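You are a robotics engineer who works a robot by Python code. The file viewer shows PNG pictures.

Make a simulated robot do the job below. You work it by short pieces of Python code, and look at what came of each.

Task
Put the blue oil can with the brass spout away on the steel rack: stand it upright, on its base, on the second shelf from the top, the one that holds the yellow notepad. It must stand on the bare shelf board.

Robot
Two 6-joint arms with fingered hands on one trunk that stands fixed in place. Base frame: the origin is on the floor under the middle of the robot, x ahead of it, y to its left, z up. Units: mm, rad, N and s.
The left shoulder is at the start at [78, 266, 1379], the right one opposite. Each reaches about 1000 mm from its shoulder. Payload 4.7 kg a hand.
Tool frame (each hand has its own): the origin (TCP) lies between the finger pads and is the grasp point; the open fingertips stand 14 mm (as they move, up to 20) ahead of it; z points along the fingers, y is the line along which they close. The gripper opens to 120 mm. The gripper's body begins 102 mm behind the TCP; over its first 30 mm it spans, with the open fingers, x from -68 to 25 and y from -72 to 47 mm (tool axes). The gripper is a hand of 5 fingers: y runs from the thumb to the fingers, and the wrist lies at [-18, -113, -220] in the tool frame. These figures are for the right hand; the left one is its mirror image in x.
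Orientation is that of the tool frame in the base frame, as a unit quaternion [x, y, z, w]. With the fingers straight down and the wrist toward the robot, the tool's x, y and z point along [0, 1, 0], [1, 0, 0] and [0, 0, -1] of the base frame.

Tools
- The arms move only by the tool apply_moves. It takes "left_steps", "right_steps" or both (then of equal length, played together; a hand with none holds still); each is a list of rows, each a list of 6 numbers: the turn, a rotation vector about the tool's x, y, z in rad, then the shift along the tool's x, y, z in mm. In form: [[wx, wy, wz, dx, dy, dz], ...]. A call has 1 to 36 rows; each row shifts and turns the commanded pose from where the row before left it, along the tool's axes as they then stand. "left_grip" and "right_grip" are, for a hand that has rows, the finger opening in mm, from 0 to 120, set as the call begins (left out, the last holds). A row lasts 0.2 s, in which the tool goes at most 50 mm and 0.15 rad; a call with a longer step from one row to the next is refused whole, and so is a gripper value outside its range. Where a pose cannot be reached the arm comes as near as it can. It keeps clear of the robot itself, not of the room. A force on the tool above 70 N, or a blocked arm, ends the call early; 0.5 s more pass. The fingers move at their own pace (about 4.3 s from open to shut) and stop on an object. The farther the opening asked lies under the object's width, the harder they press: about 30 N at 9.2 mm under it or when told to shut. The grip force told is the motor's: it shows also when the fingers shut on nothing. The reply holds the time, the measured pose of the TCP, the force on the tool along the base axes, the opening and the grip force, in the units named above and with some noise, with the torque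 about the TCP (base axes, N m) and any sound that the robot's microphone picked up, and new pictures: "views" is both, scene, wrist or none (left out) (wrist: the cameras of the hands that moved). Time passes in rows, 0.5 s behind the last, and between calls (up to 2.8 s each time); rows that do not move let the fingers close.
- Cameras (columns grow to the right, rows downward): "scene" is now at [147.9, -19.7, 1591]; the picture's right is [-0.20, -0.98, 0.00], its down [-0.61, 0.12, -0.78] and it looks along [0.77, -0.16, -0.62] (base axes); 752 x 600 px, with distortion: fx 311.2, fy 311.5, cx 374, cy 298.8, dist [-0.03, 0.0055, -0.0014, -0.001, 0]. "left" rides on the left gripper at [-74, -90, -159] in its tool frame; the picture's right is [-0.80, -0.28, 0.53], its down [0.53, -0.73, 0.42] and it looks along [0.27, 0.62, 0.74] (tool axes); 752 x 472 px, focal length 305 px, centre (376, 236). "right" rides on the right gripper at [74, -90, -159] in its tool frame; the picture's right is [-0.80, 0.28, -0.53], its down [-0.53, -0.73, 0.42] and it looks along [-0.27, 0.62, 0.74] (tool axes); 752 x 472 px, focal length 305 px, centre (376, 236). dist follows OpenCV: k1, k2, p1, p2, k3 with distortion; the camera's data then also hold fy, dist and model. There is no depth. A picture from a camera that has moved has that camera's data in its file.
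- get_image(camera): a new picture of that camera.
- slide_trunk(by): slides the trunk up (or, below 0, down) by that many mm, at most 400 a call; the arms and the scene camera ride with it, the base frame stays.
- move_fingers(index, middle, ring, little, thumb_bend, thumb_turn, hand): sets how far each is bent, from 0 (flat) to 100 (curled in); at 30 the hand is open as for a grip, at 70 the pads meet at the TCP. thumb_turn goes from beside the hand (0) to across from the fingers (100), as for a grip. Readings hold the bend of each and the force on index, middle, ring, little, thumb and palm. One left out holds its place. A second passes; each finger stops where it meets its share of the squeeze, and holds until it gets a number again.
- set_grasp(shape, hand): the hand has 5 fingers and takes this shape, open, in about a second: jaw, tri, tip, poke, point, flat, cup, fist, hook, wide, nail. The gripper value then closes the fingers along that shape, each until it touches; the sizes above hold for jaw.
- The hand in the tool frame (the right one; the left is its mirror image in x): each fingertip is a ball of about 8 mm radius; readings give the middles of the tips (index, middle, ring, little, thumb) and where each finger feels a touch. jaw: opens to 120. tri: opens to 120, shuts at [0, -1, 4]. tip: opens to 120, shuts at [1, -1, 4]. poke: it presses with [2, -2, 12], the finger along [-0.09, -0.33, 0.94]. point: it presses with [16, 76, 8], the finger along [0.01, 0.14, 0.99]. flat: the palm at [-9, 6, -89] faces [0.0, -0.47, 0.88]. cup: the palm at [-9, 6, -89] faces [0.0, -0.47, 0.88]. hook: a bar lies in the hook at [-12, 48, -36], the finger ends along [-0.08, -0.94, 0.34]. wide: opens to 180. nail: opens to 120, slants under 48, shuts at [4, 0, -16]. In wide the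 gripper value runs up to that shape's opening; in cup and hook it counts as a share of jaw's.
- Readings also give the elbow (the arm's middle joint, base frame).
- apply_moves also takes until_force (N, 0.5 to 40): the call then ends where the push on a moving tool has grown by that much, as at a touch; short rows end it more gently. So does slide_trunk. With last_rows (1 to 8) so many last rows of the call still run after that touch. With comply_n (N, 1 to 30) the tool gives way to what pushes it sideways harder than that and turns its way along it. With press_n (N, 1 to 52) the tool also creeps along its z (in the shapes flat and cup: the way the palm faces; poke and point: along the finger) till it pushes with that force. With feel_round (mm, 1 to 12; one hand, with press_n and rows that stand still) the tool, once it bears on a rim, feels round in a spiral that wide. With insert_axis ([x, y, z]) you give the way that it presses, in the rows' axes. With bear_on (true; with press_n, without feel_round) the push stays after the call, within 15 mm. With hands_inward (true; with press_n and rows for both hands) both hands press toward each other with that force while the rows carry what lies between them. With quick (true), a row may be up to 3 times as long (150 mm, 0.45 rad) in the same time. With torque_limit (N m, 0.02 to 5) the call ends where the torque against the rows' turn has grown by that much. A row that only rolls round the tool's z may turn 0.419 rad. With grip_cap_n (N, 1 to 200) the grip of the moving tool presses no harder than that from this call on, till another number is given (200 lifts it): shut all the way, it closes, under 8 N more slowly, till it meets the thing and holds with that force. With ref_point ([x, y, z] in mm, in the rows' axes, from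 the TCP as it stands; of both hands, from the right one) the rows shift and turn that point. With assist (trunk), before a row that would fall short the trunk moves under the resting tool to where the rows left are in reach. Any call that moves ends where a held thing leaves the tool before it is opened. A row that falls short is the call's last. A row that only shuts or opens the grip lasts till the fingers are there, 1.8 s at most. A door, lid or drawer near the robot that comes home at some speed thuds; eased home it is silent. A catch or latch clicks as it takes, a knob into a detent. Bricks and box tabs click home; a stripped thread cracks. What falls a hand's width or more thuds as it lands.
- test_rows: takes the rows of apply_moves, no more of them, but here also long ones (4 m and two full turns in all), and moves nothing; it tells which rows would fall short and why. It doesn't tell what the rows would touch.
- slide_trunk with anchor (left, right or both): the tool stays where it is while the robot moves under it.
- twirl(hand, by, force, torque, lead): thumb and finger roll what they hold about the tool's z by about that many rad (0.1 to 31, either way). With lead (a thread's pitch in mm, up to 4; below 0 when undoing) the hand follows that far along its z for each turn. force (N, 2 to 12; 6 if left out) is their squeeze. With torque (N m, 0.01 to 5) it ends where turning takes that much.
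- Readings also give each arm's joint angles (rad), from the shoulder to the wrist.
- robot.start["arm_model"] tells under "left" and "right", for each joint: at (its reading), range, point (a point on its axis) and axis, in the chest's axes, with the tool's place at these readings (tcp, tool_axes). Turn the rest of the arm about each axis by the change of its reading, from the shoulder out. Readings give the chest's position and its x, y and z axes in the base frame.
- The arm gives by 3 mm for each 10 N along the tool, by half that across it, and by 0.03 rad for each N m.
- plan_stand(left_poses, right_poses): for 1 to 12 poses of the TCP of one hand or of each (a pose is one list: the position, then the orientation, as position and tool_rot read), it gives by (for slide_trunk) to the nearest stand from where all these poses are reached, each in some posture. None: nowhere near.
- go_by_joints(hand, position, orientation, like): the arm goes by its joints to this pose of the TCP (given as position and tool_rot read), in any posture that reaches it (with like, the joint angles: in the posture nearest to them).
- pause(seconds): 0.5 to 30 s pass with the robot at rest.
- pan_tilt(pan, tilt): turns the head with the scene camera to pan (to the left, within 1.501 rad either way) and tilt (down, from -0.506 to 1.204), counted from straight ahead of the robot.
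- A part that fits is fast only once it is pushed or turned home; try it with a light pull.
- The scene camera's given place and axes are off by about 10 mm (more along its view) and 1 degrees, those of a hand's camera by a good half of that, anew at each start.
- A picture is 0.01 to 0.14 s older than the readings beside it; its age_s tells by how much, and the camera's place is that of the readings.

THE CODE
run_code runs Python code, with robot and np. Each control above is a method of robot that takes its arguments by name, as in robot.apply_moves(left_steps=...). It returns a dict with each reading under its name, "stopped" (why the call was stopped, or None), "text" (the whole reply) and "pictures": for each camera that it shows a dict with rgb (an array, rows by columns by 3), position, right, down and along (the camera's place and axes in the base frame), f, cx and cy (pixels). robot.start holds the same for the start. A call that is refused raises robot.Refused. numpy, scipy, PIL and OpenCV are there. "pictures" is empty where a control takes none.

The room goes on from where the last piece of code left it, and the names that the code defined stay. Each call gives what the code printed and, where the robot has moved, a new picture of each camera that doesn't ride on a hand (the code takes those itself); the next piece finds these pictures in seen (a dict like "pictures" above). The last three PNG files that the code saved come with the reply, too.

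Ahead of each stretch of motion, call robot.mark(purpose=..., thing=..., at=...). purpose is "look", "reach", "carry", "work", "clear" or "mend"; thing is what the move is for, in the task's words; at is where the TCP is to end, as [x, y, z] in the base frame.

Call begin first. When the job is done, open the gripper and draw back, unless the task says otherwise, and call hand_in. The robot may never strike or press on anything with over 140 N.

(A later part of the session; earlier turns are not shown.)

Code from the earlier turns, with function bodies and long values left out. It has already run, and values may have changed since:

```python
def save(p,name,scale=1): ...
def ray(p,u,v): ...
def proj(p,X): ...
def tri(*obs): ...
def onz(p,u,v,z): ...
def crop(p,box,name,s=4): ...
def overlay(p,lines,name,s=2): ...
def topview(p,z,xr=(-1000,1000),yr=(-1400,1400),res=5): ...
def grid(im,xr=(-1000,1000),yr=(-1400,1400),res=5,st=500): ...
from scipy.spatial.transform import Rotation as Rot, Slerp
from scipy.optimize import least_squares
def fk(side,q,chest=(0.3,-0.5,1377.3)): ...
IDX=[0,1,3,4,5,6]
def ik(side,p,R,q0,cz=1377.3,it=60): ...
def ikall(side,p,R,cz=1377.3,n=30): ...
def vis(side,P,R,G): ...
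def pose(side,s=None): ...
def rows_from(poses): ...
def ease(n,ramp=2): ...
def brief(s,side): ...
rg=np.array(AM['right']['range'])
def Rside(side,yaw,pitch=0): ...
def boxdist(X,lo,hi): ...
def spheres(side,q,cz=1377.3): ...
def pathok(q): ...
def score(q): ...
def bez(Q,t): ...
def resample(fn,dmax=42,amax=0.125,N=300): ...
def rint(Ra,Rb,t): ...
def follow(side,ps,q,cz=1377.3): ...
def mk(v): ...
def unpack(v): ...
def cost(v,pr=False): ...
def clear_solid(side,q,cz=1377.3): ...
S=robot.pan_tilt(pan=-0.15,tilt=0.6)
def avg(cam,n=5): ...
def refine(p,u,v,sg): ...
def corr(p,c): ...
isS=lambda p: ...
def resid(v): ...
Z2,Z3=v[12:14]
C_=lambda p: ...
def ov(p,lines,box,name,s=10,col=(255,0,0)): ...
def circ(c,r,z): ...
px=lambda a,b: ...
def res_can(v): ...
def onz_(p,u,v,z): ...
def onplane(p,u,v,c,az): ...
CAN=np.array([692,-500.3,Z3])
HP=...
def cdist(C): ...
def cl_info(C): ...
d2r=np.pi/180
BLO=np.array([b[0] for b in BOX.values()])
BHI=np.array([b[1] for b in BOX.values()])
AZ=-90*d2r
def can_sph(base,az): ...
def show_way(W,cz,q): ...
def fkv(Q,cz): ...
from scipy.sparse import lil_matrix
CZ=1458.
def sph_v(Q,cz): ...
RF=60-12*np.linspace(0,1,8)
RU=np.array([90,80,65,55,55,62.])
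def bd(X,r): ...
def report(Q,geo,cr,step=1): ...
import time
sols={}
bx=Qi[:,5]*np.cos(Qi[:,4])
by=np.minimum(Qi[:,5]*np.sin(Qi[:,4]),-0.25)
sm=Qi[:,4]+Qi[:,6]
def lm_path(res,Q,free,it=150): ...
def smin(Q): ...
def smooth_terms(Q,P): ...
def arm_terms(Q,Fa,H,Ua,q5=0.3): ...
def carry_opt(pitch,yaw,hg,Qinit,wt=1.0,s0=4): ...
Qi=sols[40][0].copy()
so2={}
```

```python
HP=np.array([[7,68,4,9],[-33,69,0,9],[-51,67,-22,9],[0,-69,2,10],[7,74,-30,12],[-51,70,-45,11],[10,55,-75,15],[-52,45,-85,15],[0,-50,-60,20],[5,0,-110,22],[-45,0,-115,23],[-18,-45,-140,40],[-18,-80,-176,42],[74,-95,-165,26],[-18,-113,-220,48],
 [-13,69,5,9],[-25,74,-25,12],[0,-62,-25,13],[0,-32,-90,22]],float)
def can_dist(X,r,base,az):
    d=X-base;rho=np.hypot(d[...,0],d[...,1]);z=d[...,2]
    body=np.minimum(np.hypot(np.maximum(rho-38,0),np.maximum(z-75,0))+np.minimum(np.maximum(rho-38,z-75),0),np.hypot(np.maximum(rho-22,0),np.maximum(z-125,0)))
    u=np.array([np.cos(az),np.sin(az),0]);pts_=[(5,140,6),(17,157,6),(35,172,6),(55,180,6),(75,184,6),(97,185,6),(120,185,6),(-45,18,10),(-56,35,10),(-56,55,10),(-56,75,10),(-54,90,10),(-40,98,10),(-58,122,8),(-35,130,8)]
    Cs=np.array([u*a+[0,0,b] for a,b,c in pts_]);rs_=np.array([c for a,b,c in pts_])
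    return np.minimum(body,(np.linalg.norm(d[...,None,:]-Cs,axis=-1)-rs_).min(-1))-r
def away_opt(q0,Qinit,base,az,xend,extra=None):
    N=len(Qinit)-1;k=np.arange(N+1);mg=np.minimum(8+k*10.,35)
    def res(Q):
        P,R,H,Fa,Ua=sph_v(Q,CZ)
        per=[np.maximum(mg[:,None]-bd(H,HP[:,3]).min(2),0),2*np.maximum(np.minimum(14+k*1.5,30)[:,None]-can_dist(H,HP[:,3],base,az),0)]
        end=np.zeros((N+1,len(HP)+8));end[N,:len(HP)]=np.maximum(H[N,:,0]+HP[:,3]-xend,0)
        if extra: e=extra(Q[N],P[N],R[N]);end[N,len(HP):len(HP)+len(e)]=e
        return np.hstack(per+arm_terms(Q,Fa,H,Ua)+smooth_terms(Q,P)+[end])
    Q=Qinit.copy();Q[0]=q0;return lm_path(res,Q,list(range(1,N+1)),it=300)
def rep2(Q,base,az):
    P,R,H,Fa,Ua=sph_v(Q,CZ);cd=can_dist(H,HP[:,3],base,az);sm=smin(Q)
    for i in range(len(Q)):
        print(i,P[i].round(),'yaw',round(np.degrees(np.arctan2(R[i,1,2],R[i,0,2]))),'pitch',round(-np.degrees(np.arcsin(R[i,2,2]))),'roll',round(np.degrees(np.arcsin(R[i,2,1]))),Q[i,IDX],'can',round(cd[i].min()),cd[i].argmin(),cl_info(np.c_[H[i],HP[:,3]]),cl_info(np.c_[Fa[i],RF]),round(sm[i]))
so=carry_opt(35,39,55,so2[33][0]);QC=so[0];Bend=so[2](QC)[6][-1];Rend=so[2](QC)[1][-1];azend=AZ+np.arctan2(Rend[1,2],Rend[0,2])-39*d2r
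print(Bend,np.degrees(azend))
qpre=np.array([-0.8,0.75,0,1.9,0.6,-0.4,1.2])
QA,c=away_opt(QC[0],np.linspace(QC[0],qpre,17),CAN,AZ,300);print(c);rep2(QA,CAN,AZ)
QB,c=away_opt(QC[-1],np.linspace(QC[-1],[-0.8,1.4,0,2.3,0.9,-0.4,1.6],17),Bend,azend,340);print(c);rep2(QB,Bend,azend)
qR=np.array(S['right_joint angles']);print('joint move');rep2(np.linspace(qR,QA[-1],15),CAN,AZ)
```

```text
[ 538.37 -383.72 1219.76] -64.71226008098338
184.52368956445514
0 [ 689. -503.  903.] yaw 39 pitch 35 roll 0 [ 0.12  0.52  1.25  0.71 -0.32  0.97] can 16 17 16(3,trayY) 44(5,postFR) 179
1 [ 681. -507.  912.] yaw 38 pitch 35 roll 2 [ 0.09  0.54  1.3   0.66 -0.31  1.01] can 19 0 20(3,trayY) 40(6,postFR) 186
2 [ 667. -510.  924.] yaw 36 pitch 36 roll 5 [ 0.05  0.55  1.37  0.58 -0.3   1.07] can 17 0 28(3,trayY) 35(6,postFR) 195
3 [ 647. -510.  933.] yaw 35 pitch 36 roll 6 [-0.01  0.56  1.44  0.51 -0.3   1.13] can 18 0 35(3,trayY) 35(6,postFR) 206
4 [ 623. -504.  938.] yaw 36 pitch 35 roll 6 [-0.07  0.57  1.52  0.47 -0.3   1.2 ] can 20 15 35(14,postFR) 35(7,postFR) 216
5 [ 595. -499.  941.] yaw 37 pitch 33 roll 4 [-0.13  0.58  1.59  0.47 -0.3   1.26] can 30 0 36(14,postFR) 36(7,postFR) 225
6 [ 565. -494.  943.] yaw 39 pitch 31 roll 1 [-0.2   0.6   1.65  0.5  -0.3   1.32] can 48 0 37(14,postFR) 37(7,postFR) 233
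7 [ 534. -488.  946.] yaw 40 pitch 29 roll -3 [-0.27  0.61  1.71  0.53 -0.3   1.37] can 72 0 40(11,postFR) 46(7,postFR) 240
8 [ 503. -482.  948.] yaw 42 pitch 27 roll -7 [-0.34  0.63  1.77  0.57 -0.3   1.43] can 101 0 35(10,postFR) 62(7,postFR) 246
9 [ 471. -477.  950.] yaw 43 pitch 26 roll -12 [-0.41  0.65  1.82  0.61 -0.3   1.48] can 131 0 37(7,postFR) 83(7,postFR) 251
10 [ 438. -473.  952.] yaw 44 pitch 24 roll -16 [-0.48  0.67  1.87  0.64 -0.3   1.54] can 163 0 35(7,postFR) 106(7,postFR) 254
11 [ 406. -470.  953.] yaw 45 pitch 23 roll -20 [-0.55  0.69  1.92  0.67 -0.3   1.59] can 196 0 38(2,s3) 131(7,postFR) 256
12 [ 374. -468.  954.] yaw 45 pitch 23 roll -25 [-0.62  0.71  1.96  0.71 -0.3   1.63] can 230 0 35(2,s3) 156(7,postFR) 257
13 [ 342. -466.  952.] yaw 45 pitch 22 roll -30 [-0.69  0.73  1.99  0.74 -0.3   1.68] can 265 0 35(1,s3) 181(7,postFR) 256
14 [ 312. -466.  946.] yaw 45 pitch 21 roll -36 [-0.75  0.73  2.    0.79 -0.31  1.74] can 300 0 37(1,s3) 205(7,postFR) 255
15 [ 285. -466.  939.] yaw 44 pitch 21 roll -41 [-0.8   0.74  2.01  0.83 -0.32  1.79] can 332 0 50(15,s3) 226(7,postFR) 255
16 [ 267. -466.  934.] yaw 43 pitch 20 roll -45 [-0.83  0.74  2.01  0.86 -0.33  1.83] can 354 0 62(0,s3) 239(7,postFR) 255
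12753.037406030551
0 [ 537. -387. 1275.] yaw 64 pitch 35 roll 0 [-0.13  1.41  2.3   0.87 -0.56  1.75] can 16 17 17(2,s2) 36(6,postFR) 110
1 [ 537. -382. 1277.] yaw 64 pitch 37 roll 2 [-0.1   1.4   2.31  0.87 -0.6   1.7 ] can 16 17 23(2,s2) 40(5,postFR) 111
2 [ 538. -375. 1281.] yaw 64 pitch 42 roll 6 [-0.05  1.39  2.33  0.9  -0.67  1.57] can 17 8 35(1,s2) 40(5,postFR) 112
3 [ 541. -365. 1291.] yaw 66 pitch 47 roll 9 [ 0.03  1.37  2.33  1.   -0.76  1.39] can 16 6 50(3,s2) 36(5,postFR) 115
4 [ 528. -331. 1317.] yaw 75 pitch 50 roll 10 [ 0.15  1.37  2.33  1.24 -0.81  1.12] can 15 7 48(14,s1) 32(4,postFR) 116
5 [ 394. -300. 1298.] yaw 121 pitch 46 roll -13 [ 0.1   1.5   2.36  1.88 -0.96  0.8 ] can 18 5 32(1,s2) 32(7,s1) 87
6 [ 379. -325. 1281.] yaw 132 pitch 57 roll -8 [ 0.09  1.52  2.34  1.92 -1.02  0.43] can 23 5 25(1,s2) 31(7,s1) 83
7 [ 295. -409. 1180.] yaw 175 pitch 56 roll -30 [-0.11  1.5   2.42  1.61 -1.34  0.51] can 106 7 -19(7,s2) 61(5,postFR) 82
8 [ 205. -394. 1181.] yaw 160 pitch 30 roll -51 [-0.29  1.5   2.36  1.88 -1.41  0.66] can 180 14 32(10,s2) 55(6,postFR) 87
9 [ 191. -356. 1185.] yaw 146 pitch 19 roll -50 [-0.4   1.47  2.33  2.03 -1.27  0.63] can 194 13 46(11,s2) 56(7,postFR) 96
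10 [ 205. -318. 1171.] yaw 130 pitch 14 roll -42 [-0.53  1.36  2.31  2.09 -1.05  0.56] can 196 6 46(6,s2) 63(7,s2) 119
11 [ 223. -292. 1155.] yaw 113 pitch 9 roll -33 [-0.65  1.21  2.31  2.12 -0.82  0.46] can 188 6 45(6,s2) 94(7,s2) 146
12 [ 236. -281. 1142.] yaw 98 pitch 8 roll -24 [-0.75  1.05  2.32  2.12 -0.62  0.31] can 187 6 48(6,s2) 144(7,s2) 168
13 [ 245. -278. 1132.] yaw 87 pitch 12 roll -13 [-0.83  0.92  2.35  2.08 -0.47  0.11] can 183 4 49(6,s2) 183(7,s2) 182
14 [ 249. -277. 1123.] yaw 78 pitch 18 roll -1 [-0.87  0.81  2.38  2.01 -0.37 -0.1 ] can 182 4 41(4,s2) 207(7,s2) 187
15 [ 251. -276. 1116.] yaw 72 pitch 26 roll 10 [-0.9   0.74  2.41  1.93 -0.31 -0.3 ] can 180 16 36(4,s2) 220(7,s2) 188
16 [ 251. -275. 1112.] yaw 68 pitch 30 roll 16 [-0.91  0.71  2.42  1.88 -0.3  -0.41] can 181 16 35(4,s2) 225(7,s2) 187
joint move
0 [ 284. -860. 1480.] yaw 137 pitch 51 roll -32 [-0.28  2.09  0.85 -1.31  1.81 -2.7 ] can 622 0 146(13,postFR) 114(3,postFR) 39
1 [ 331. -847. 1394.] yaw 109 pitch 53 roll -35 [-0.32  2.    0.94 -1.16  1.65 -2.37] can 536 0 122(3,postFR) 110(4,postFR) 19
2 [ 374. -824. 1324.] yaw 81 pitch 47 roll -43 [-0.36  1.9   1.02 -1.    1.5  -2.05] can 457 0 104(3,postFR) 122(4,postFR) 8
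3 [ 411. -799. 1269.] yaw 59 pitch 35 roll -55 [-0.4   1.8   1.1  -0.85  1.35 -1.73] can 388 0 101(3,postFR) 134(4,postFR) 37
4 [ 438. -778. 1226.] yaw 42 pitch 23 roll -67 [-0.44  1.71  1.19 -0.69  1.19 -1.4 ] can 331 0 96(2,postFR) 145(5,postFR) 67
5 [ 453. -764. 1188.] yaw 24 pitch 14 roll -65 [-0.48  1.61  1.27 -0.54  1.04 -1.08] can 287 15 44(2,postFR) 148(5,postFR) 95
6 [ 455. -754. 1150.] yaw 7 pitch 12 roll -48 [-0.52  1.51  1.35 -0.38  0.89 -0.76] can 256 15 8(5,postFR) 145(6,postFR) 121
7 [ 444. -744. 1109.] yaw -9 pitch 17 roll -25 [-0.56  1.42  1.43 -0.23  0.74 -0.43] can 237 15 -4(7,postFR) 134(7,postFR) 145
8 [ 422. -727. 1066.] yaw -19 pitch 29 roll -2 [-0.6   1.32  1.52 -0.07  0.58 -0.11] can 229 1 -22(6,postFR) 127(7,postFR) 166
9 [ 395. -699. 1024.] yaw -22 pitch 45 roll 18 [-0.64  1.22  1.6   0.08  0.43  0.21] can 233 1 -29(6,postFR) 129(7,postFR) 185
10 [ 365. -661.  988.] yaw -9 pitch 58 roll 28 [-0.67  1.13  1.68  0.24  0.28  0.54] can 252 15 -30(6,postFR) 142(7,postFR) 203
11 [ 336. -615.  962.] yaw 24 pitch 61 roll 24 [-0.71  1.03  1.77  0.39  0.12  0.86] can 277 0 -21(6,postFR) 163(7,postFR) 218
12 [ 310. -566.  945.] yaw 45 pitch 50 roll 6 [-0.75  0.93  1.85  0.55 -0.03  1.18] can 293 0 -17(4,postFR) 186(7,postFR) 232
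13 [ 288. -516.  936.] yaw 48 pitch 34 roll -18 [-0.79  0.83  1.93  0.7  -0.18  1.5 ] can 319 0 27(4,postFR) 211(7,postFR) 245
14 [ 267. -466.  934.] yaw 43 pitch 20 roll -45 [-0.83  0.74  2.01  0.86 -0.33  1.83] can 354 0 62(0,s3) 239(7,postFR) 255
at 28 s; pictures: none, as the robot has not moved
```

```python
def carry_opt(pitch,yaw,hg,Qinit,wt=1.0,s0=4,yend=42,qg=None,hold=None):
    N=len(Qinit)-1;Rg=Rside('right',yaw*d2r,pitch*d2r);Pg=CAN+[-s0*np.cos(yaw*d2r),-s0*np.sin(yaw*d2r),hg]
    if hold is not None: Pg,Rg=hold
    qg,e=ik('right',Pg-[3.7,.5,0],Rg,Qinit[0],CZ,it=200);assert e<1
    cs=can_sph(CAN,AZ);cl=(cs[:,:3]-Pg)@Rg;up=Rg[2].copy();bl=(CAN-Pg)@Rg;k=np.arange(N+1)
    def geo(Q):
        P,R,H,Fa,Ua=sph_v(Q,CZ);Cn=P[:,None]+np.einsum('nij,kj->nki',R,cl)
        return P,R,H,Fa,Ua,Cn,P+R@bl,R@up
    mg=np.minimum(np.minimum(k,N-k)*14.,28)
    def res(Q):
        P,R,H,Fa,Ua,Cn,B,U=geo(Q)
        per=[np.maximum(mg[:,None]-bd(Cn,cs[:,3]).min(2),0),np.maximum(np.maximum(mg,5)[:,None]*1.1-bd(H,HP[:,3]).min(2),0),
             np.maximum(20-(np.linalg.norm(Cn[:,:,None]-Ua[:,None],axis=-1)-RU).min(2)+cs[:,3],0),
             U[:,:2]*np.where((k<2)|(k>N-3),1000,60*wt)[:,None]]
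        end=np.zeros((N+1,8));end[N,:5]=[(B[N,2]-Z2)*3,max(460-B[N,0],0),max(B[N,1]+400,0),max(-500-B[N,1],0),np.degrees(np.arctan2(R[N,1,2],R[N,0,2]))-yend]
        end[N,5:7]=(B[N,:2]-B[N-1,:2])*.5;end[1,5:7]=(B[1,:2]-B[0,:2])*.5;end[N-4:N,7]=np.maximum(Z2+10-B[N-4:N,2],0)*2
        return np.hstack(per+arm_terms(Q,Fa,H,Ua)+smooth_terms(Q,P)+[end])
    Q=Qinit.copy();Q[0]=qg;Q,c=lm_path(res,Q,list(range(1,N+1)),it=300)
    return Q,c,geo,cs[:,3]
Qi=np.array([np.interp(np.linspace(0,26,33),range(27),QC[:,j]) for j in range(7)]).T
so=carry_opt(35,39,55,Qi);QC=so[0];report(QC,*so[2:]);Bend=so[2](QC)[6][-1];Rend=so[2](QC)[1][-1];azend=AZ+np.arctan2(Rend[1,2],Rend[0,2])-39*d2r
print(Bend,np.degrees(azend))
QB,c=away_opt(QC[-1],np.linspace(QC[-1],[-0.7,1.35,0,2.35,0.4,-0.5,1.8],11),Bend,azend,420);print(c);rep2(QB,Bend,azend)
```

```text
0 [ 692. -500.  848.] yaw 39 tilt 0.0 [ 0.12  0.52  1.25  0.71 -0.32  0.97] 0(11,s3) 16(3,trayY) 44(5,postFR)
1 [ 692. -499.  864.] yaw 41 tilt 0.0 [ 0.11  0.55  1.29  0.76 -0.36  0.94] 16(12,s3) 31(3,trayY) 38(5,postFR)
2 [ 690. -486.  886.] yaw 44 tilt 0.2 [ 0.11  0.57  1.36  0.83 -0.41  0.88] 28(14,trayY) 49(0,wall) 35(5,postFR)
3 [ 680. -467.  904.] yaw 48 tilt 0.5 [ 0.08  0.59  1.43  0.91 -0.46  0.81] 28(14,trayY) 41(13,s2) 35(5,postFR)
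4 [ 657. -446.  910.] yaw 53 tilt 0.2 [ 0.05  0.6   1.5   1.01 -0.5   0.71] 31(14,trayY) 34(13,s2) 35(6,postFR)
5 [ 627. -426.  912.] yaw 58 tilt 0.0 [-0.    0.61  1.56  1.12 -0.54  0.59] 33(14,trayY) 32(13,s2) 35(6,postFR)
6 [ 593. -407.  912.] yaw 64 tilt 0.0 [-0.06  0.62  1.62  1.23 -0.57  0.47] 33(10,trayY) 31(13,s2) 35(6,postFR)
7 [ 556. -389.  912.] yaw 69 tilt 0.1 [-0.12  0.63  1.67  1.34 -0.61  0.35] 33(10,trayY) 31(13,s2) 35(7,postFR)
8 [ 517. -373.  912.] yaw 75 tilt 0.1 [-0.17  0.65  1.72  1.45 -0.66  0.23] 33(10,trayY) 31(13,s2) 35(7,postFR)
9 [ 475. -357.  912.] yaw 81 tilt 0.1 [-0.23  0.66  1.77  1.54 -0.71  0.11] 33(10,trayY) 31(13,s2) 37(7,postFR)
10 [ 433. -343.  915.] yaw 87 tilt 0.1 [-0.29  0.68  1.81  1.62 -0.78  0.01] 43(17,trayY) 31(13,s2) 43(7,postFR)
11 [ 389. -330.  919.] yaw 93 tilt 0.1 [-0.34  0.7   1.86  1.69 -0.85 -0.09] 70(5,s2) 44(13,s2) 54(7,postFR)
12 [ 345. -319.  924.] yaw 100 tilt 0.1 [-0.39  0.72  1.9   1.75 -0.93 -0.18] 65(5,s2) 66(13,s2) 67(7,postFR)
13 [ 301. -311.  932.] yaw 107 tilt 0.1 [-0.43  0.74  1.94  1.79 -1.01 -0.25] 57(5,s2) 79(14,s2) 79(7,s2)
14 [ 259. -304.  944.] yaw 115 tilt 0.3 [-0.47  0.77  2.    1.82 -1.09 -0.3 ] 45(6,s2) 82(14,s2) 82(7,s2)
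15 [ 221. -300.  963.] yaw 123 tilt 0.7 [-0.5   0.81  2.06  1.84 -1.18 -0.32] 27(6,s2) 78(14,s2) 78(7,s2)
16 [ 196. -296.  997.] yaw 131 tilt 0.3 [-0.49  0.88  2.14  1.88 -1.25 -0.33] 28(6,s2) 63(14,s2) 64(7,s2)
17 [ 183. -292. 1037.] yaw 138 tilt 0.1 [-0.46  0.95  2.23  1.94 -1.3  -0.29] 42(6,s2) 48(14,s2) 48(7,s2)
18 [ 177. -289. 1079.] yaw 145 tilt 0.1 [-0.39  1.03  2.31  2.01 -1.33 -0.22] 65(6,s2) 35(14,s2) 35(7,s2)
19 [ 180. -284. 1121.] yaw 149 tilt 0.1 [-0.31  1.1   2.37  2.1  -1.34 -0.16] 97(6,s2) 39(10,s2) 42(7,s2)
20 [ 191. -278. 1162.] yaw 152 tilt 0.3 [-0.2   1.16  2.41  2.19 -1.32 -0.08] 120(0,s2) 30(7,s2) 67(7,s2)
21 [ 216. -267. 1200.] yaw 150 tilt 0.6 [-0.09  1.21  2.42  2.25 -1.26  0.02] 96(0,s2) 31(7,s2) 77(5,postFR)
22 [ 251. -252. 1229.] yaw 144 tilt 0.5 [ 0.    1.24  2.42  2.26 -1.17  0.14] 62(16,s2) 30(2,s2) 67(5,postFR)
23 [ 298. -240. 1244.] yaw 135 tilt 0.1 [ 0.06  1.26  2.41  2.19 -1.06  0.3 ] 30(16,s2) 41(2,s2) 59(4,postFR)
24 [ 350. -234. 1254.] yaw 124 tilt 0.3 [ 0.1   1.26  2.39  2.05 -0.95  0.49] 34(10,s2) 39(2,pad) 52(4,postFR)
25 [ 402. -237. 1260.] yaw 112 tilt 0.2 [ 0.13  1.25  2.38  1.87 -0.87  0.71] 28(17,pad) 45(2,pad) 46(4,postFR)
26 [ 451. -250. 1262.] yaw 101 tilt 0.3 [ 0.14  1.25  2.36  1.66 -0.82  0.94] 30(10,pad) 49(1,pad) 43(4,postFR)
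27 [ 495. -270. 1262.] yaw 89 tilt 0.3 [ 0.15  1.24  2.35  1.42 -0.81  1.19] 30(10,pad) 53(13,s1) 40(4,postFR)
28 [ 533. -299. 1260.] yaw 78 tilt 0.3 [ 0.15  1.23  2.34  1.19 -0.84  1.43] 28(11,pad) 55(13,s1) 39(4,postFR)
29 [ 563. -332. 1255.] yaw 66 tilt 0.3 [ 0.14  1.22  2.34  0.97 -0.9   1.65] 35(11,pad) 52(2,s2) 39(4,postFR)
30 [ 585. -367. 1248.] yaw 56 tilt 0.0 [ 0.13  1.19  2.34  0.78 -0.99  1.82] 28(12,s2) 45(2,s2) 41(4,postFR)
31 [ 595. -395. 1234.] yaw 47 tilt 0.0 [ 0.11  1.15  2.34  0.63 -1.08  1.92] 14(12,s2) 31(2,s2) 46(4,postFR)
32 [ 594. -400. 1220.] yaw 44 tilt 0.0 [ 0.1   1.1   2.35  0.56 -1.13  1.94] 0(15,s2) 17(2,s2) 54(4,postFR)
[ 594.29 -399.84 1219.75] -84.72948089075349
1644.7594711028514
0 [ 591. -403. 1275.] yaw 44 pitch 35 roll 0 [ 0.1   1.1   2.35  0.56 -1.13  1.94] can 16 17 17(2,s2) 54(4,postFR) 158
1 [ 577. -442. 1280.] yaw 35 pitch 47 roll 8 [ 0.11  1.2   2.39  0.54 -1.28  1.85] can 15 3 39(1,s2) 52(4,postFR) 136
2 [ 545. -493. 1284.] yaw 20 pitch 60 roll 11 [ 0.12  1.34  2.41  0.6  -1.49  1.82] can 51 3 40(3,s2) 51(4,postFR) 110
3 [ 475. -524. 1267.] yaw 25 pitch 75 roll 1 [ 0.12  1.49  2.43  0.89 -1.71  1.94] can 117 3 31(1,s2) 31(7,s1) 83
4 [ 306. -489. 1221.] yaw 118 pitch 59 roll -25 [ 0.02  1.57  2.35  1.67 -1.92  2.4 ] can 138 13 30(4,s2) 39(5,postFR) 73
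5 [ 239. -450. 1209.] yaw 115 pitch 44 roll -25 [-0.11  1.53  2.31  1.97 -1.92  2.65] can 162 13 58(14,postFR) 35(5,postFR) 84
6 [ 207. -431. 1208.] yaw 114 pitch 39 roll -20 [-0.17  1.51  2.3   2.09 -1.92  2.78] can 186 13 46(13,s2) 35(6,postFR) 90
7 [ 193. -422. 1211.] yaw 113 pitch 37 roll -17 [-0.2   1.5   2.31  2.15 -1.92  2.85] can 198 13 36(13,s2) 38(6,postFR) 91
8 [ 188. -418. 1214.] yaw 114 pitch 36 roll -16 [-0.2   1.5   2.32  2.17 -1.92  2.89] can 202 13 35(13,s2) 40(6,postFR) 90
9 [ 185. -416. 1216.] yaw 114 pitch 36 roll -15 [-0.2   1.5   2.32  2.19 -1.92  2.91] can 204 13 35(13,s2) 41(6,postFR) 90
10 [ 185. -415. 1217.] yaw 114 pitch 36 roll -15 [-0.2   1.5   2.33  2.19 -1.92  2.91] can 204 13 35(13,s2) 42(6,postFR) 90
at 28 s; pictures: none, as the robot has not moved
```

```python
q=QC[-1];QB=[]
for w_ in [(580,-410,1275,44,35),(550,-436,1280,43,31),(520,-455,1285,41,25),(485,-466,1290,38,18),(450,-470,1295,35,10),(420,-470,1298,33,4)]:
    q,e=ik('right',np.array(w_[:3],float)-[3.7,.5,0],Rside('right',w_[3]*d2r,w_[4]*d2r),q,CZ,it=200);QB.append(q);print(round(e,1),end=' ')
print();rep2(np.array(QB),np.array([583,-407,Z2]),azend)
def lin_cost(q):
    Q=np.linspace(qR,q,14);P,R,H,Fa,Ua=sph_v(Q,CZ);d=bd(H,HP[:,3]).min((1,2))
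    u=(P[-1]-P[0]);u/=np.linalg.norm(u);off=np.linalg.norm((P-P[0])-np.outer((P-P[0])@u,u),axis=1).max()
    return d,off,P
def extra(q,P,R):
    d,off,Pp=lin_cost(q)
    return np.r_[np.linalg.norm(np.maximum(75-d,0)),max(off-150,0),(q-qR)[IDX]*np.array([25,25,25,12,15,12])*0.25]
W=np.array([QC[0],[-0.2,0.6,0,1.65,0.5,-0.35,1.3],[-0.7,0.65,0,1.95,0.8,-0.4,1.2],[-1.0,0.8,0,1.7,1.0,-0.4,0.8],[-1.0,1.1,0,1.3,1.0,-0.4,0.3]])
Qi=np.array([np.interp(np.linspace(0,4,29),range(5),W[:,j]) for j in range(7)]).T
QA,c=away_opt(QC[0],Qi,CAN,AZ,300,extra);print(c);rep2(QA,CAN,AZ)
print(lin_cost(QA[-1])[:2]);rep2(np.linspace(qR,QA[-1],12),CAN,AZ)
```

```text
0.0 0.0 0.1 189.5 250.6 238.0 
0 [ 580. -410. 1275.] yaw 44 pitch 35 roll 0 [ 0.05  1.16  2.37  0.55 -1.09  2.  ] can 16 17 17(2,s2) 58(4,postFR) 145
1 [ 550. -436. 1280.] yaw 43 pitch 31 roll 0 [-0.17  1.39  2.39  0.38 -0.83  2.34] can 29 0 19(2,s2) 63(6,postFR) 104
2 [ 520. -455. 1285.] yaw 41 pitch 25 roll 0 [-0.44  1.61  2.41 -0.12 -0.69  2.96] can 49 0 19(2,s2) 74(6,postFR) 62
3 [ 480. -476. 1262.] yaw 31 pitch 38 roll 25 [-0.76  1.82  2.43 -0.68 -0.88  3.  ] can 64 0 3(3,s2) 93(7,postFR) 19
4 [ 446. -487. 1261.] yaw 24 pitch 36 roll 34 [-0.92  1.81  2.45 -0.92 -1.07  3.  ] can 93 0 -8(3,s2) 125(7,postFR) 21
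5 [ 417. -484. 1265.] yaw 24 pitch 29 roll 34 [-0.92  1.61  2.48 -1.03 -1.03  3.  ] can 117 0 -4(3,s2) 145(7,s2) 57
491.38619193252435
0 [ 689. -503.  903.] yaw 39 pitch 35 roll 0 [ 0.12  0.52  1.25  0.71 -0.32  0.97] can 16 17 16(3,trayY) 44(5,postFR) 179
1 [ 682. -506.  912.] yaw 38 pitch 35 roll 2 [ 0.09  0.53  1.29  0.66 -0.31  1.  ] can 19 0 20(3,trayY) 41(6,postFR) 185
2 [ 671. -508.  924.] yaw 37 pitch 36 roll 5 [ 0.06  0.55  1.36  0.6  -0.3   1.04] can 17 0 28(3,trayY) 36(6,postFR) 194
3 [ 655. -509.  935.] yaw 35 pitch 37 roll 8 [ 0.01  0.56  1.43  0.53 -0.3   1.08] can 18 15 35(3,trayY) 35(6,postFR) 204
4 [ 634. -507.  940.] yaw 35 pitch 37 roll 9 [-0.04  0.58  1.5   0.48 -0.3   1.11] can 20 15 35(14,postFR) 35(7,postFR) 214
5 [ 608. -501.  941.] yaw 36 pitch 37 roll 9 [-0.1   0.58  1.56  0.48 -0.3   1.13] can 24 15 35(14,postFR) 35(7,postFR) 222
6 [ 580. -494.  940.] yaw 38 pitch 36 roll 7 [-0.16  0.59  1.62  0.5  -0.3   1.15] can 35 0 37(14,postFR) 37(7,postFR) 229
7 [ 551. -487.  938.] yaw 40 pitch 35 roll 5 [-0.23  0.6   1.68  0.53 -0.3   1.17] can 53 0 41(14,postFR) 42(7,postFR) 236
8 [ 520. -480.  936.] yaw 42 pitch 35 roll 2 [-0.29  0.61  1.73  0.57 -0.3   1.18] can 78 0 44(11,postFR) 53(7,postFR) 242
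9 [ 489. -473.  934.] yaw 43 pitch 34 roll 0 [-0.35  0.61  1.78  0.61 -0.3   1.18] can 106 0 37(10,postFR) 71(7,postFR) 247
10 [ 458. -467.  932.] yaw 45 pitch 34 roll -3 [-0.42  0.62  1.82  0.64 -0.3   1.18] can 136 0 39(7,postFR) 92(7,postFR) 251
11 [ 426. -463.  930.] yaw 47 pitch 35 roll -5 [-0.48  0.64  1.87  0.67 -0.3   1.17] can 167 0 35(7,postFR) 113(7,postFR) 255
12 [ 395. -462.  928.] yaw 49 pitch 36 roll -6 [-0.55  0.66  1.9   0.69 -0.3   1.16] can 197 0 35(7,postFR) 135(7,postFR) 257
13 [ 364. -465.  925.] yaw 50 pitch 39 roll -6 [-0.61  0.69  1.93  0.69 -0.3   1.14] can 227 0 35(7,postFR) 154(7,postFR) 257
14 [ 335. -471.  922.] yaw 52 pitch 43 roll -5 [-0.66  0.72  1.95  0.68 -0.3   1.11] can 255 0 35(1,s3) 172(7,postFR) 256
15 [ 308. -482.  918.] yaw 54 pitch 48 roll -3 [-0.71  0.76  1.97  0.65 -0.3   1.07] can 280 0 35(5,postFR) 187(7,postFR) 253
16 [ 285. -497.  912.] yaw 55 pitch 55 roll -1 [-0.75  0.8   1.97  0.6  -0.3   1.01] can 302 0 38(16,postFR) 196(7,postFR) 249
17 [ 265. -517.  907.] yaw 56 pitch 62 roll 1 [-0.78  0.84  1.97  0.54 -0.3   0.95] can 320 0 35(16,postFR) 203(7,postFR) 244
18 [ 250. -540.  903.] yaw 54 pitch 70 roll 4 [-0.8   0.88  1.96  0.46 -0.3   0.88] can 335 0 35(16,postFR) 207(7,postFR) 240
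19 [ 240. -567.  901.] yaw 40 pitch 79 roll 6 [-0.82  0.91  1.95  0.36 -0.3   0.79] can 344 4 35(16,postFR) 208(7,postFR) 235
20 [ 233. -595.  901.] yaw -19 pitch 83 roll 7 [-0.83  0.95  1.94  0.25 -0.3   0.69] can 351 4 35(4,postFR) 207(7,postFR) 231
21 [ 229. -625.  904.] yaw -63 pitch 76 roll 6 [-0.84  0.97  1.93  0.13 -0.3   0.58] can 358 4 35(16,postFR) 208(7,postFR) 228
22 [ 227. -655.  909.] yaw -72 pitch 65 roll 2 [-0.84  1.    1.91  0.01 -0.3   0.46] can 367 4 35(16,postFR) 208(7,postFR) 225
23 [ 226. -686.  917.] yaw -73 pitch 54 roll -4 [-0.85  1.01  1.89 -0.13 -0.3   0.34] can 377 16 37(16,postFR) 211(7,postFR) 223
24 [ 225. -715.  927.] yaw -71 pitch 42 roll -12 [-0.85  1.03  1.87 -0.27 -0.3   0.2 ] can 385 5 41(5,postFR) 214(7,postFR) 221
25 [ 225. -742.  939.] yaw -68 pitch 31 roll -22 [-0.86  1.03  1.84 -0.41 -0.3   0.07] can 392 5 48(5,postFR) 220(7,postFR) 220
26 [ 224. -767.  951.] yaw -63 pitch 21 roll -34 [-0.86  1.04  1.8  -0.55 -0.3  -0.07] can 403 2 61(5,postFR) 226(7,postFR) 218
27 [ 224. -786.  962.] yaw -58 pitch 13 roll -45 [-0.87  1.05  1.77 -0.67 -0.3  -0.2 ] can 415 2 76(5,postFR) 232(7,postFR) 216
28 [ 223. -798.  970.] yaw -54 pitch 9 roll -52 [-0.87  1.05  1.74 -0.75 -0.29 -0.28] can 425 2 88(5,postFR) 237(7,postFR) 214
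(array([145.91, 149.9 , 147.37, 143.24, 136.77, 130.31, 127.31, 128.07, 128.75, 102.81,  84.05,  74.8 ,  75.21,  88.38]), np.float64(150.236841283536))
0 [ 284. -860. 1480.] yaw 137 pitch 51 roll -32 [-0.28  2.09  0.85 -1.31  1.81 -2.7 ] can 622 0 146(13,postFR) 114(3,postFR) 39
1 [ 314. -874. 1392.] yaw 122 pitch 57 roll -30 [-0.34  2.    0.94 -1.26  1.62 -2.48] can 561 0 150(3,postFR) 110(3,postFR) 19
2 [ 341. -875. 1310.] yaw 100 pitch 59 roll -31 [-0.39  1.91  1.02 -1.21  1.42 -2.26] can 492 3 146(3,postFR) 123(4,postFR) 6
3 [ 363. -867. 1237.] yaw 77 pitch 56 roll -34 [-0.44  1.81  1.1  -1.16  1.23 -2.04] can 430 3 140(3,postFR) 138(4,postFR) 35
4 [ 379. -854. 1175.] yaw 56 pitch 48 roll -40 [-0.5   1.72  1.18 -1.11  1.04 -1.82] can 380 3 132(3,postFR) 153(4,postFR) 64
5 [ 387. -839. 1125.] yaw 40 pitch 39 roll -48 [-0.55  1.62  1.26 -1.06  0.85 -1.6 ] can 348 3 127(3,postFR) 163(5,postFR) 92
6 [ 388. -826. 1085.] yaw 26 pitch 29 roll -58 [-0.6   1.53  1.34 -1.01  0.66 -1.38] can 333 3 128(3,postFR) 168(6,postFR) 117
7 [ 378. -818. 1054.] yaw 12 pitch 20 roll -69 [-0.66  1.43  1.42 -0.95  0.47 -1.16] can 338 3 121(2,postFR) 166(7,postFR) 141
8 [ 356. -813. 1029.] yaw -3 pitch 13 roll -77 [-0.71  1.34  1.5  -0.9   0.28 -0.94] can 363 3 93(2,postFR) 172(7,postFR) 162
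9 [ 323. -810. 1007.] yaw -20 pitch 8 roll -75 [-0.76  1.24  1.58 -0.85  0.09 -0.72] can 383 1 77(2,postFR) 186(7,postFR) 181
10 [ 278. -806.  988.] yaw -37 pitch 7 roll -65 [-0.82  1.15  1.66 -0.8  -0.1  -0.5 ] can 399 2 74(5,postFR) 208(7,postFR) 198
11 [ 223. -798.  970.] yaw -54 pitch 9 roll -52 [-0.87  1.05  1.74 -0.75 -0.29 -0.28] can 425 2 88(5,postFR) 237(7,postFR) 214
at 28 s; pictures: none, as the robot has not moved
```

```python
robot.mark(purpose="reach",thing="blue oil can",at=[689,-503,903])
S=robot.slide_trunk(by=400);brief(S,'right');print(S['trunk travel left (down, up)'])
S=robot.pan_tilt(pan=-0.6,tilt=0.7)
CZ=S['chest position'][2];qR=np.array(S['right_joint angles'])
def away_opt(q0,Qinit,base,az,xend,extra=None,q5=0.35):
    N=len(Qinit)-1;k=np.arange(N+1);mg=np.minimum(8+k*10.,35)+np.clip((k-8)*4,0,22)
    def res(Q):
        P,R,H,Fa,Ua=sph_v(Q,CZ)
        per=[np.maximum(mg[:,None]-bd(H,HP[:,3]).min(2),0),2*np.maximum(np.minimum(14+k*1.5,30)[:,None]-can_dist(H,HP[:,3],base,az),0)]
        end=np.zeros((N+1,len(HP)+8));end[N,:len(HP)]=np.maximum(H[N,:,0]+HP[:,3]-xend,0)
        if extra: e=extra(Q[N],P[N],R[N]);end[N,len(HP):len(HP)+len(e)]=e
        return np.hstack(per+arm_terms(Q,Fa,H,Ua,q5)+smooth_terms(Q,P)+[end])
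    Q=Qinit.copy();Q[0]=q0;return lm_path(res,Q,list(range(1,N+1)),it=300)
def extra(q,P,R):
    d,off,Pp=lin_cost(q)
    return np.r_[np.linalg.norm(np.maximum(100-d,0)),max(off-160,0),(q-qR)[IDX]*np.array([25,25,25,12,15,12])*0.15]
qg,e=ik('right',np.array([689,-503,903.])-[3.7,.5,0],Rside('right',39*d2r,35*d2r),QC[0],CZ)
QA,c=away_opt(qg,QA,CAN,AZ,300,extra);print(c);rep2(QA,CAN,AZ)
print(lin_cost(QA[-1])[:2]);rep2(np.linspace(qR,QA[-1],12),CAN,AZ)
```

```text
stopped: None t 33.7 chest [2.4, -1.3, 1426.5]
  position [284.8, -861.1, 1447.0]
  tool_rot [0.935, 0.125, -0.21, -0.257]
  force [0.2, -0.2, -0.1]
  torque [-0.04, -0.01, -0.02]
  grip_width 119.5
  grasp_force 0.1
  finger forces [0.0, 0.1, 0.0, 0.1, 0.0, 0.1]
  joint angles [-0.286, 2.094, 0.0, 0.853, -1.309, 1.803, -2.697]
  elbow [123.0, -638.7, 1628.6]
[-904.0, 36.0]
325.0718575493164
0 [ 689. -503.  903.] yaw 39 pitch 35 roll 0 [ 0.1   0.56  1.35  0.61 -0.39  1.12] can 15 17 16(3,trayY) 40(5,postFR) 194
1 [ 683. -505.  912.] yaw 38 pitch 35 roll 2 [ 0.08  0.57  1.39  0.56 -0.38  1.15] can 19 0 20(3,trayY) 39(5,postFR) 199
2 [ 673. -507.  924.] yaw 36 pitch 35 roll 5 [ 0.05  0.58  1.45  0.5  -0.37  1.18] can 17 0 28(3,trayY) 36(6,postFR) 207
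3 [ 659. -508.  934.] yaw 35 pitch 36 roll 8 [ 0.01  0.59  1.51  0.44 -0.36  1.22] can 18 15 35(3,trayY) 35(6,postFR) 215
4 [ 641. -508.  939.] yaw 34 pitch 37 roll 10 [-0.04  0.61  1.57  0.4  -0.35  1.23] can 20 15 37(3,trayY) 35(6,postFR) 222
5 [ 620. -505.  941.] yaw 34 pitch 37 roll 11 [-0.09  0.62  1.63  0.38 -0.35  1.23] can 21 0 35(14,postFR) 35(7,postFR) 229
6 [ 598. -499.  942.] yaw 35 pitch 38 roll 12 [-0.13  0.63  1.68  0.38 -0.35  1.22] can 28 0 37(14,postFR) 37(7,postFR) 235
7 [ 577. -492.  944.] yaw 36 pitch 39 roll 12 [-0.18  0.64  1.73  0.39 -0.35  1.2 ] can 39 15 38(3,trayY) 40(7,postFR) 241
8 [ 555. -485.  945.] yaw 37 pitch 40 roll 13 [-0.23  0.65  1.78  0.4  -0.35  1.17] can 53 15 39(3,trayY) 44(7,postFR) 246
9 [ 533. -478.  946.] yaw 37 pitch 42 roll 14 [-0.28  0.66  1.83  0.4  -0.35  1.13] can 69 15 39(3,trayY) 53(7,postFR) 251
10 [ 511. -471.  946.] yaw 38 pitch 44 roll 16 [-0.33  0.66  1.88  0.39 -0.35  1.09] can 87 15 47(3,trayY) 65(7,postFR) 255
11 [ 489. -465.  947.] yaw 37 pitch 46 roll 17 [-0.37  0.67  1.93  0.38 -0.35  1.04] can 106 15 50(10,postFR) 79(7,postFR) 258
12 [ 467. -461.  947.] yaw 36 pitch 49 roll 19 [-0.42  0.68  1.98  0.36 -0.35  0.98] can 127 15 51(10,postFR) 95(7,postFR) 260
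13 [ 445. -459.  947.] yaw 34 pitch 52 roll 21 [-0.47  0.69  2.02  0.32 -0.35  0.92] can 147 15 55(10,postFR) 110(7,s2) 259
14 [ 423. -461.  947.] yaw 29 pitch 56 roll 23 [-0.52  0.71  2.06  0.28 -0.35  0.86] can 168 15 57(7,postFR) 121(7,s2) 256
15 [ 400. -465.  945.] yaw 23 pitch 60 roll 25 [-0.57  0.73  2.1   0.22 -0.35  0.8 ] can 188 15 57(7,postFR) 133(7,s2) 250
16 [ 377. -475.  942.] yaw 14 pitch 63 roll 25 [-0.62  0.75  2.12  0.15 -0.35  0.74] can 209 15 58(7,postFR) 147(7,s2) 244
17 [ 354. -486.  939.] yaw 1 pitch 65 roll 25 [-0.67  0.77  2.15  0.07 -0.35  0.69] can 230 15 59(7,postFR) 162(7,s2) 238
18 [ 331. -500.  937.] yaw -15 pitch 66 roll 23 [-0.72  0.79  2.16 -0.02 -0.35  0.62] can 251 15 61(7,postFR) 178(7,s2) 233
19 [ 308. -515.  935.] yaw -31 pitch 63 roll 20 [-0.78  0.81  2.18 -0.11 -0.35  0.55] can 273 15 60(2,postFR) 194(7,s2) 228
20 [ 285. -533.  935.] yaw -43 pitch 59 roll 16 [-0.83  0.82  2.18 -0.22 -0.35  0.47] can 296 15 57(2,postFR) 212(7,s2) 225
21 [ 262. -552.  936.] yaw -51 pitch 52 roll 9 [-0.88  0.84  2.18 -0.34 -0.35  0.39] can 319 1 57(2,postFR) 229(7,s2) 223
22 [ 242. -574.  937.] yaw -56 pitch 45 roll 2 [-0.92  0.85  2.17 -0.46 -0.35  0.32] can 340 1 57(1,postFR) 246(7,s2) 223
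23 [ 224. -601.  938.] yaw -59 pitch 37 roll -7 [-0.96  0.88  2.14 -0.59 -0.35  0.25] can 360 1 57(1,postFR) 261(7,postFR) 225
24 [ 209. -629.  940.] yaw -59 pitch 30 roll -16 [-0.99  0.9   2.1  -0.72 -0.35  0.18] can 380 1 65(1,postFR) 272(7,postFR) 227
25 [ 194. -657.  943.] yaw -58 pitch 22 roll -26 [-1.01  0.92  2.05 -0.84 -0.35  0.12] can 402 2 80(1,postFR) 282(7,postFR) 229
26 [ 180. -683.  947.] yaw -56 pitch 16 roll -36 [-1.03  0.94  2.   -0.97 -0.35  0.06] can 423 2 98(1,postFR) 294(7,postFR) 230
27 [ 169. -704.  950.] yaw -52 pitch 11 roll -45 [-1.05  0.96  1.95 -1.07 -0.35  0.01] can 444 2 115(1,postFR) 304(7,postFR) 229
28 [ 161. -717.  952.] yaw -50 pitch 8 roll -51 [-1.06  0.97  1.92 -1.14 -0.34 -0.03] can 459 2 128(1,postFR) 312(7,postFR) 228
(array([143.5 , 148.49, 146.43, 148.08, 143.11, 130.86, 117.96, 106.9 ,  99.82, 100.27, 100.12,  99.64, 109.43, 127.8 ]), np.float64(160.3528811850174))
0 [ 284. -861. 1449.] yaw 137 pitch 51 roll -32 [-0.3   2.1   0.85 -1.3   1.8  -2.7 ] can 603 0 144(13,postFR) 100(3,postFR) 40
1 [ 305. -880. 1351.] yaw 125 pitch 57 roll -29 [-0.37  2.    0.95 -1.29  1.61 -2.46] can 545 3 147(7,wallR) 108(4,postFR) 19
2 [ 320. -885. 1257.] yaw 107 pitch 60 roll -28 [-0.44  1.89  1.04 -1.27  1.41 -2.22] can 477 3 146(6,wallR) 126(4,postFR) 9
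3 [ 328. -876. 1172.] yaw 83 pitch 60 roll -30 [-0.51  1.79  1.14 -1.26  1.22 -1.97] can 423 3 148(3,postFR) 143(4,postFR) 41
4 [ 331. -858. 1099.] yaw 61 pitch 55 roll -35 [-0.58  1.69  1.24 -1.24  1.02 -1.73] can 386 3 134(3,postFR) 159(5,postFR) 73
5 [ 327. -834. 1040.] yaw 43 pitch 47 roll -42 [-0.64  1.59  1.33 -1.23  0.83 -1.49] can 366 3 119(3,postFR) 169(6,postFR) 103
6 [ 317. -808.  996.] yaw 27 pitch 37 roll -51 [-0.71  1.48  1.43 -1.21  0.63 -1.24] can 362 3 106(3,postFR) 172(7,postFR) 131
7 [ 301. -783.  966.] yaw 13 pitch 28 roll -62 [-0.78  1.38  1.53 -1.2   0.44 -1.  ] can 373 3 99(3,postFR) 183(7,postFR) 155
8 [ 277. -762.  949.] yaw -1 pitch 19 roll -71 [-0.85  1.28  1.63 -1.19  0.24 -0.76] can 400 3 104(3,postFR) 206(7,postFR) 177
9 [ 246. -745.  943.] yaw -17 pitch 13 roll -73 [-0.92  1.18  1.72 -1.17  0.05 -0.51] can 440 1 98(1,postFR) 238(7,postFR) 197
10 [ 207. -731.  944.] yaw -33 pitch 9 roll -64 [-0.99  1.07  1.82 -1.16 -0.15 -0.27] can 445 2 107(1,postFR) 276(7,postFR) 214
11 [ 161. -717.  952.] yaw -50 pitch 8 roll -51 [-1.06  0.97  1.92 -1.14 -0.34 -0.03] can 459 2 128(1,postFR) 312(7,postFR) 228
at 35 s; pictures: scene
```

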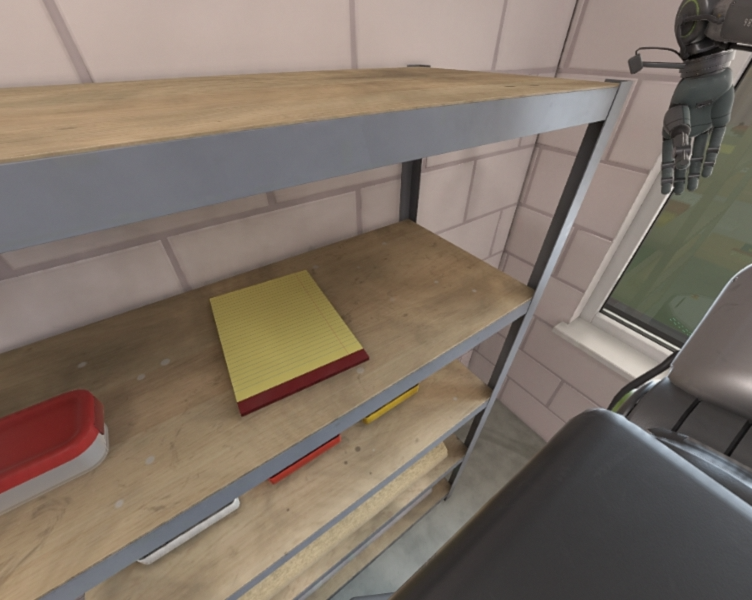

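```python
P,R,_=fkv(QA[-1],CZ)
S=robot.go_by_joints(hand='right',position=P[0].tolist(),orientation=Rot.from_matrix(R[0]).as_quat().tolist(),like=QA[-1].tolist());brief(S,'right');print(QA[-1],P)
R3=avg('right',2);save(R3,'r.png',2)
```

```text
stopped: None t 40.8 chest [-0.1, -1.2, 1426.5]
  position [162.0, -717.4, 951.5]
  tool_rot [-0.015, 0.757, -0.504, 0.415]
  force [-0.2, 0.2, 0.2]
  torque [-0.02, 0.0, 0.0]
  grip_width 119.6
  grasp_force 0.1
  finger forces [0.0, 0.0, 0.1, 0.1, 0.1, 0.1]
  joint angles [-1.059, 0.974, 0.0, 1.918, -1.147, -0.34, -0.024]
  elbow [-226.2, -575.5, 1335.2]
[-1.06  0.97  0.    1.92 -1.14 -0.34 -0.03] [[ 161.28 -717.31  951.96]]
at 41 s; pictures: scene, r.png
```

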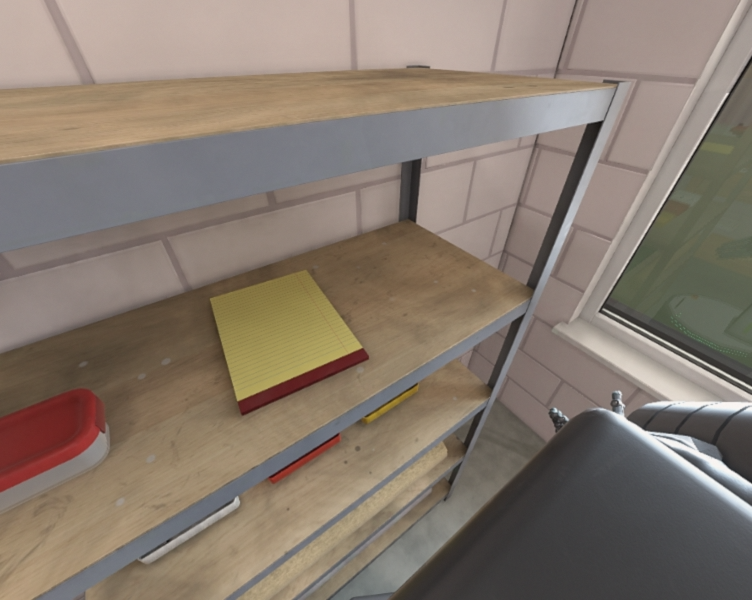

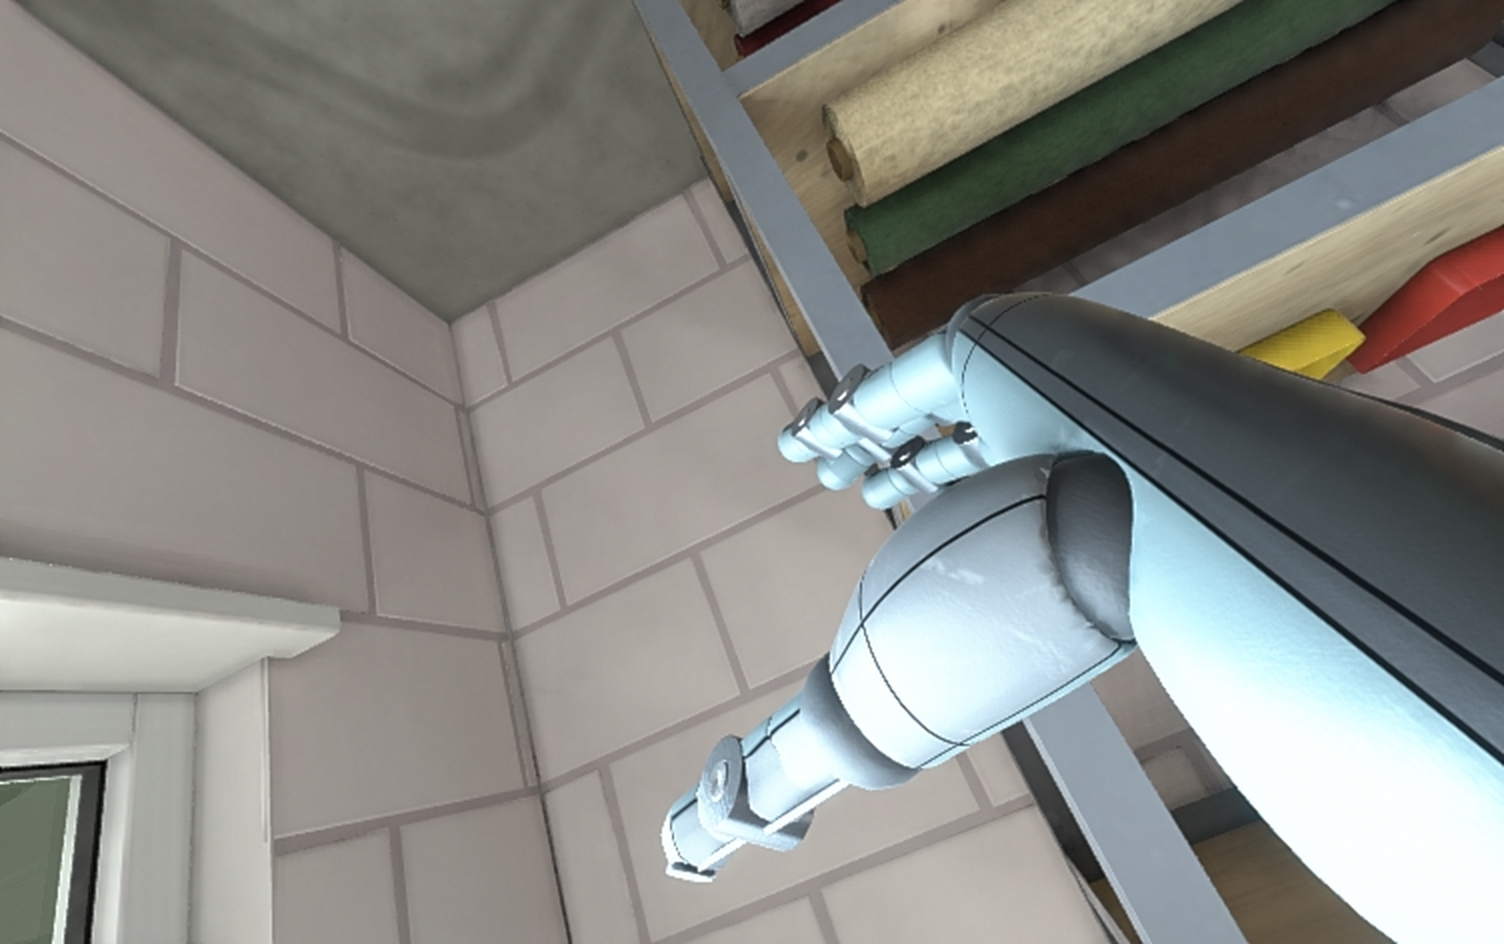

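```python
from scipy.interpolate import CubicSpline
def spline_fn(Q,cz,start=None):
    sp=CubicSpline(np.linspace(0,1,len(Q)),Q)
    def f0(t):
        P,R,_=fkv(sp(t),cz);return P[0],R[0]
    if start is None: return f0
    p0,R0_=f0(0);dp=start[0]-p0;dr=Rot.from_matrix(start[1]@R0_.T).as_rotvec()
    def f(t):
        P,R=f0(t);w=max(0,1-t*2.5);return P+dp*w,Rot.from_rotvec(dr*w).as_matrix()@R
    return f
ps,tt=resample(spline_fn(QA[8:][::-1],CZ,pose('right')),dmax=32,amax=0.13);rows=rows_from(ps)
t=robot.test_rows(right_steps=rows);print(len(rows),t['text'])
assert t['text'].startswith('every row')
S=robot.apply_moves(right_steps=rows);brief(S,'right');print(ps[-1][0],QA[8]);CMD=ps[-1]
R4=avg('right',4);r4=C_(R4);save(R4,'r.png',2)
def canlines(c,z0): return [circ(c,38,z0),circ(c,38,z0+68.7),circ(c,18.3,z0+108.5),[[c[0],c[1],z0],[c[0],c[1],z0+160]]]
ov(r4,canlines(CAN,Z3),(100,0,500,330),'a.png',3)
```

```text
27 every row is in reach
right fingertips at the last pose, as now bent (base frame): [[609.0, -526.0, 964.0], [604.0, -538.0, 949.0], [595.0, -553.0, 938.0], [574.0, -572.0, 938.0], [508.0, -441.0, 928.0]]
stopped: None t 46.7 chest [3.2, 0.3, 1426.3]
  position [556.2, -487.4, 946.1]
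  tool_rot [0.81, 0.407, 0.416, -0.071]
  force [0.8, -0.2, 0.4]
  torque [-0.02, 0.0, -0.01]
  grip_width 119.6
  grasp_force 0.1
  finger forces [0.1, 0.0, 0.0, 0.0, 0.0, 0.0]
  joint angles [-0.229, 0.651, 0.0, 1.787, 0.379, -0.354, 1.197]
  elbow [7.7, -521.9, 1090.6]
 * right joints allow a turn about the tool's z of [2.443, 0.0]
[ 555.1  -484.99  944.73] [-0.23  0.65  0.    1.78  0.4  -0.35  1.17]
at 47 s; pictures: scene, r.png, a.png
```

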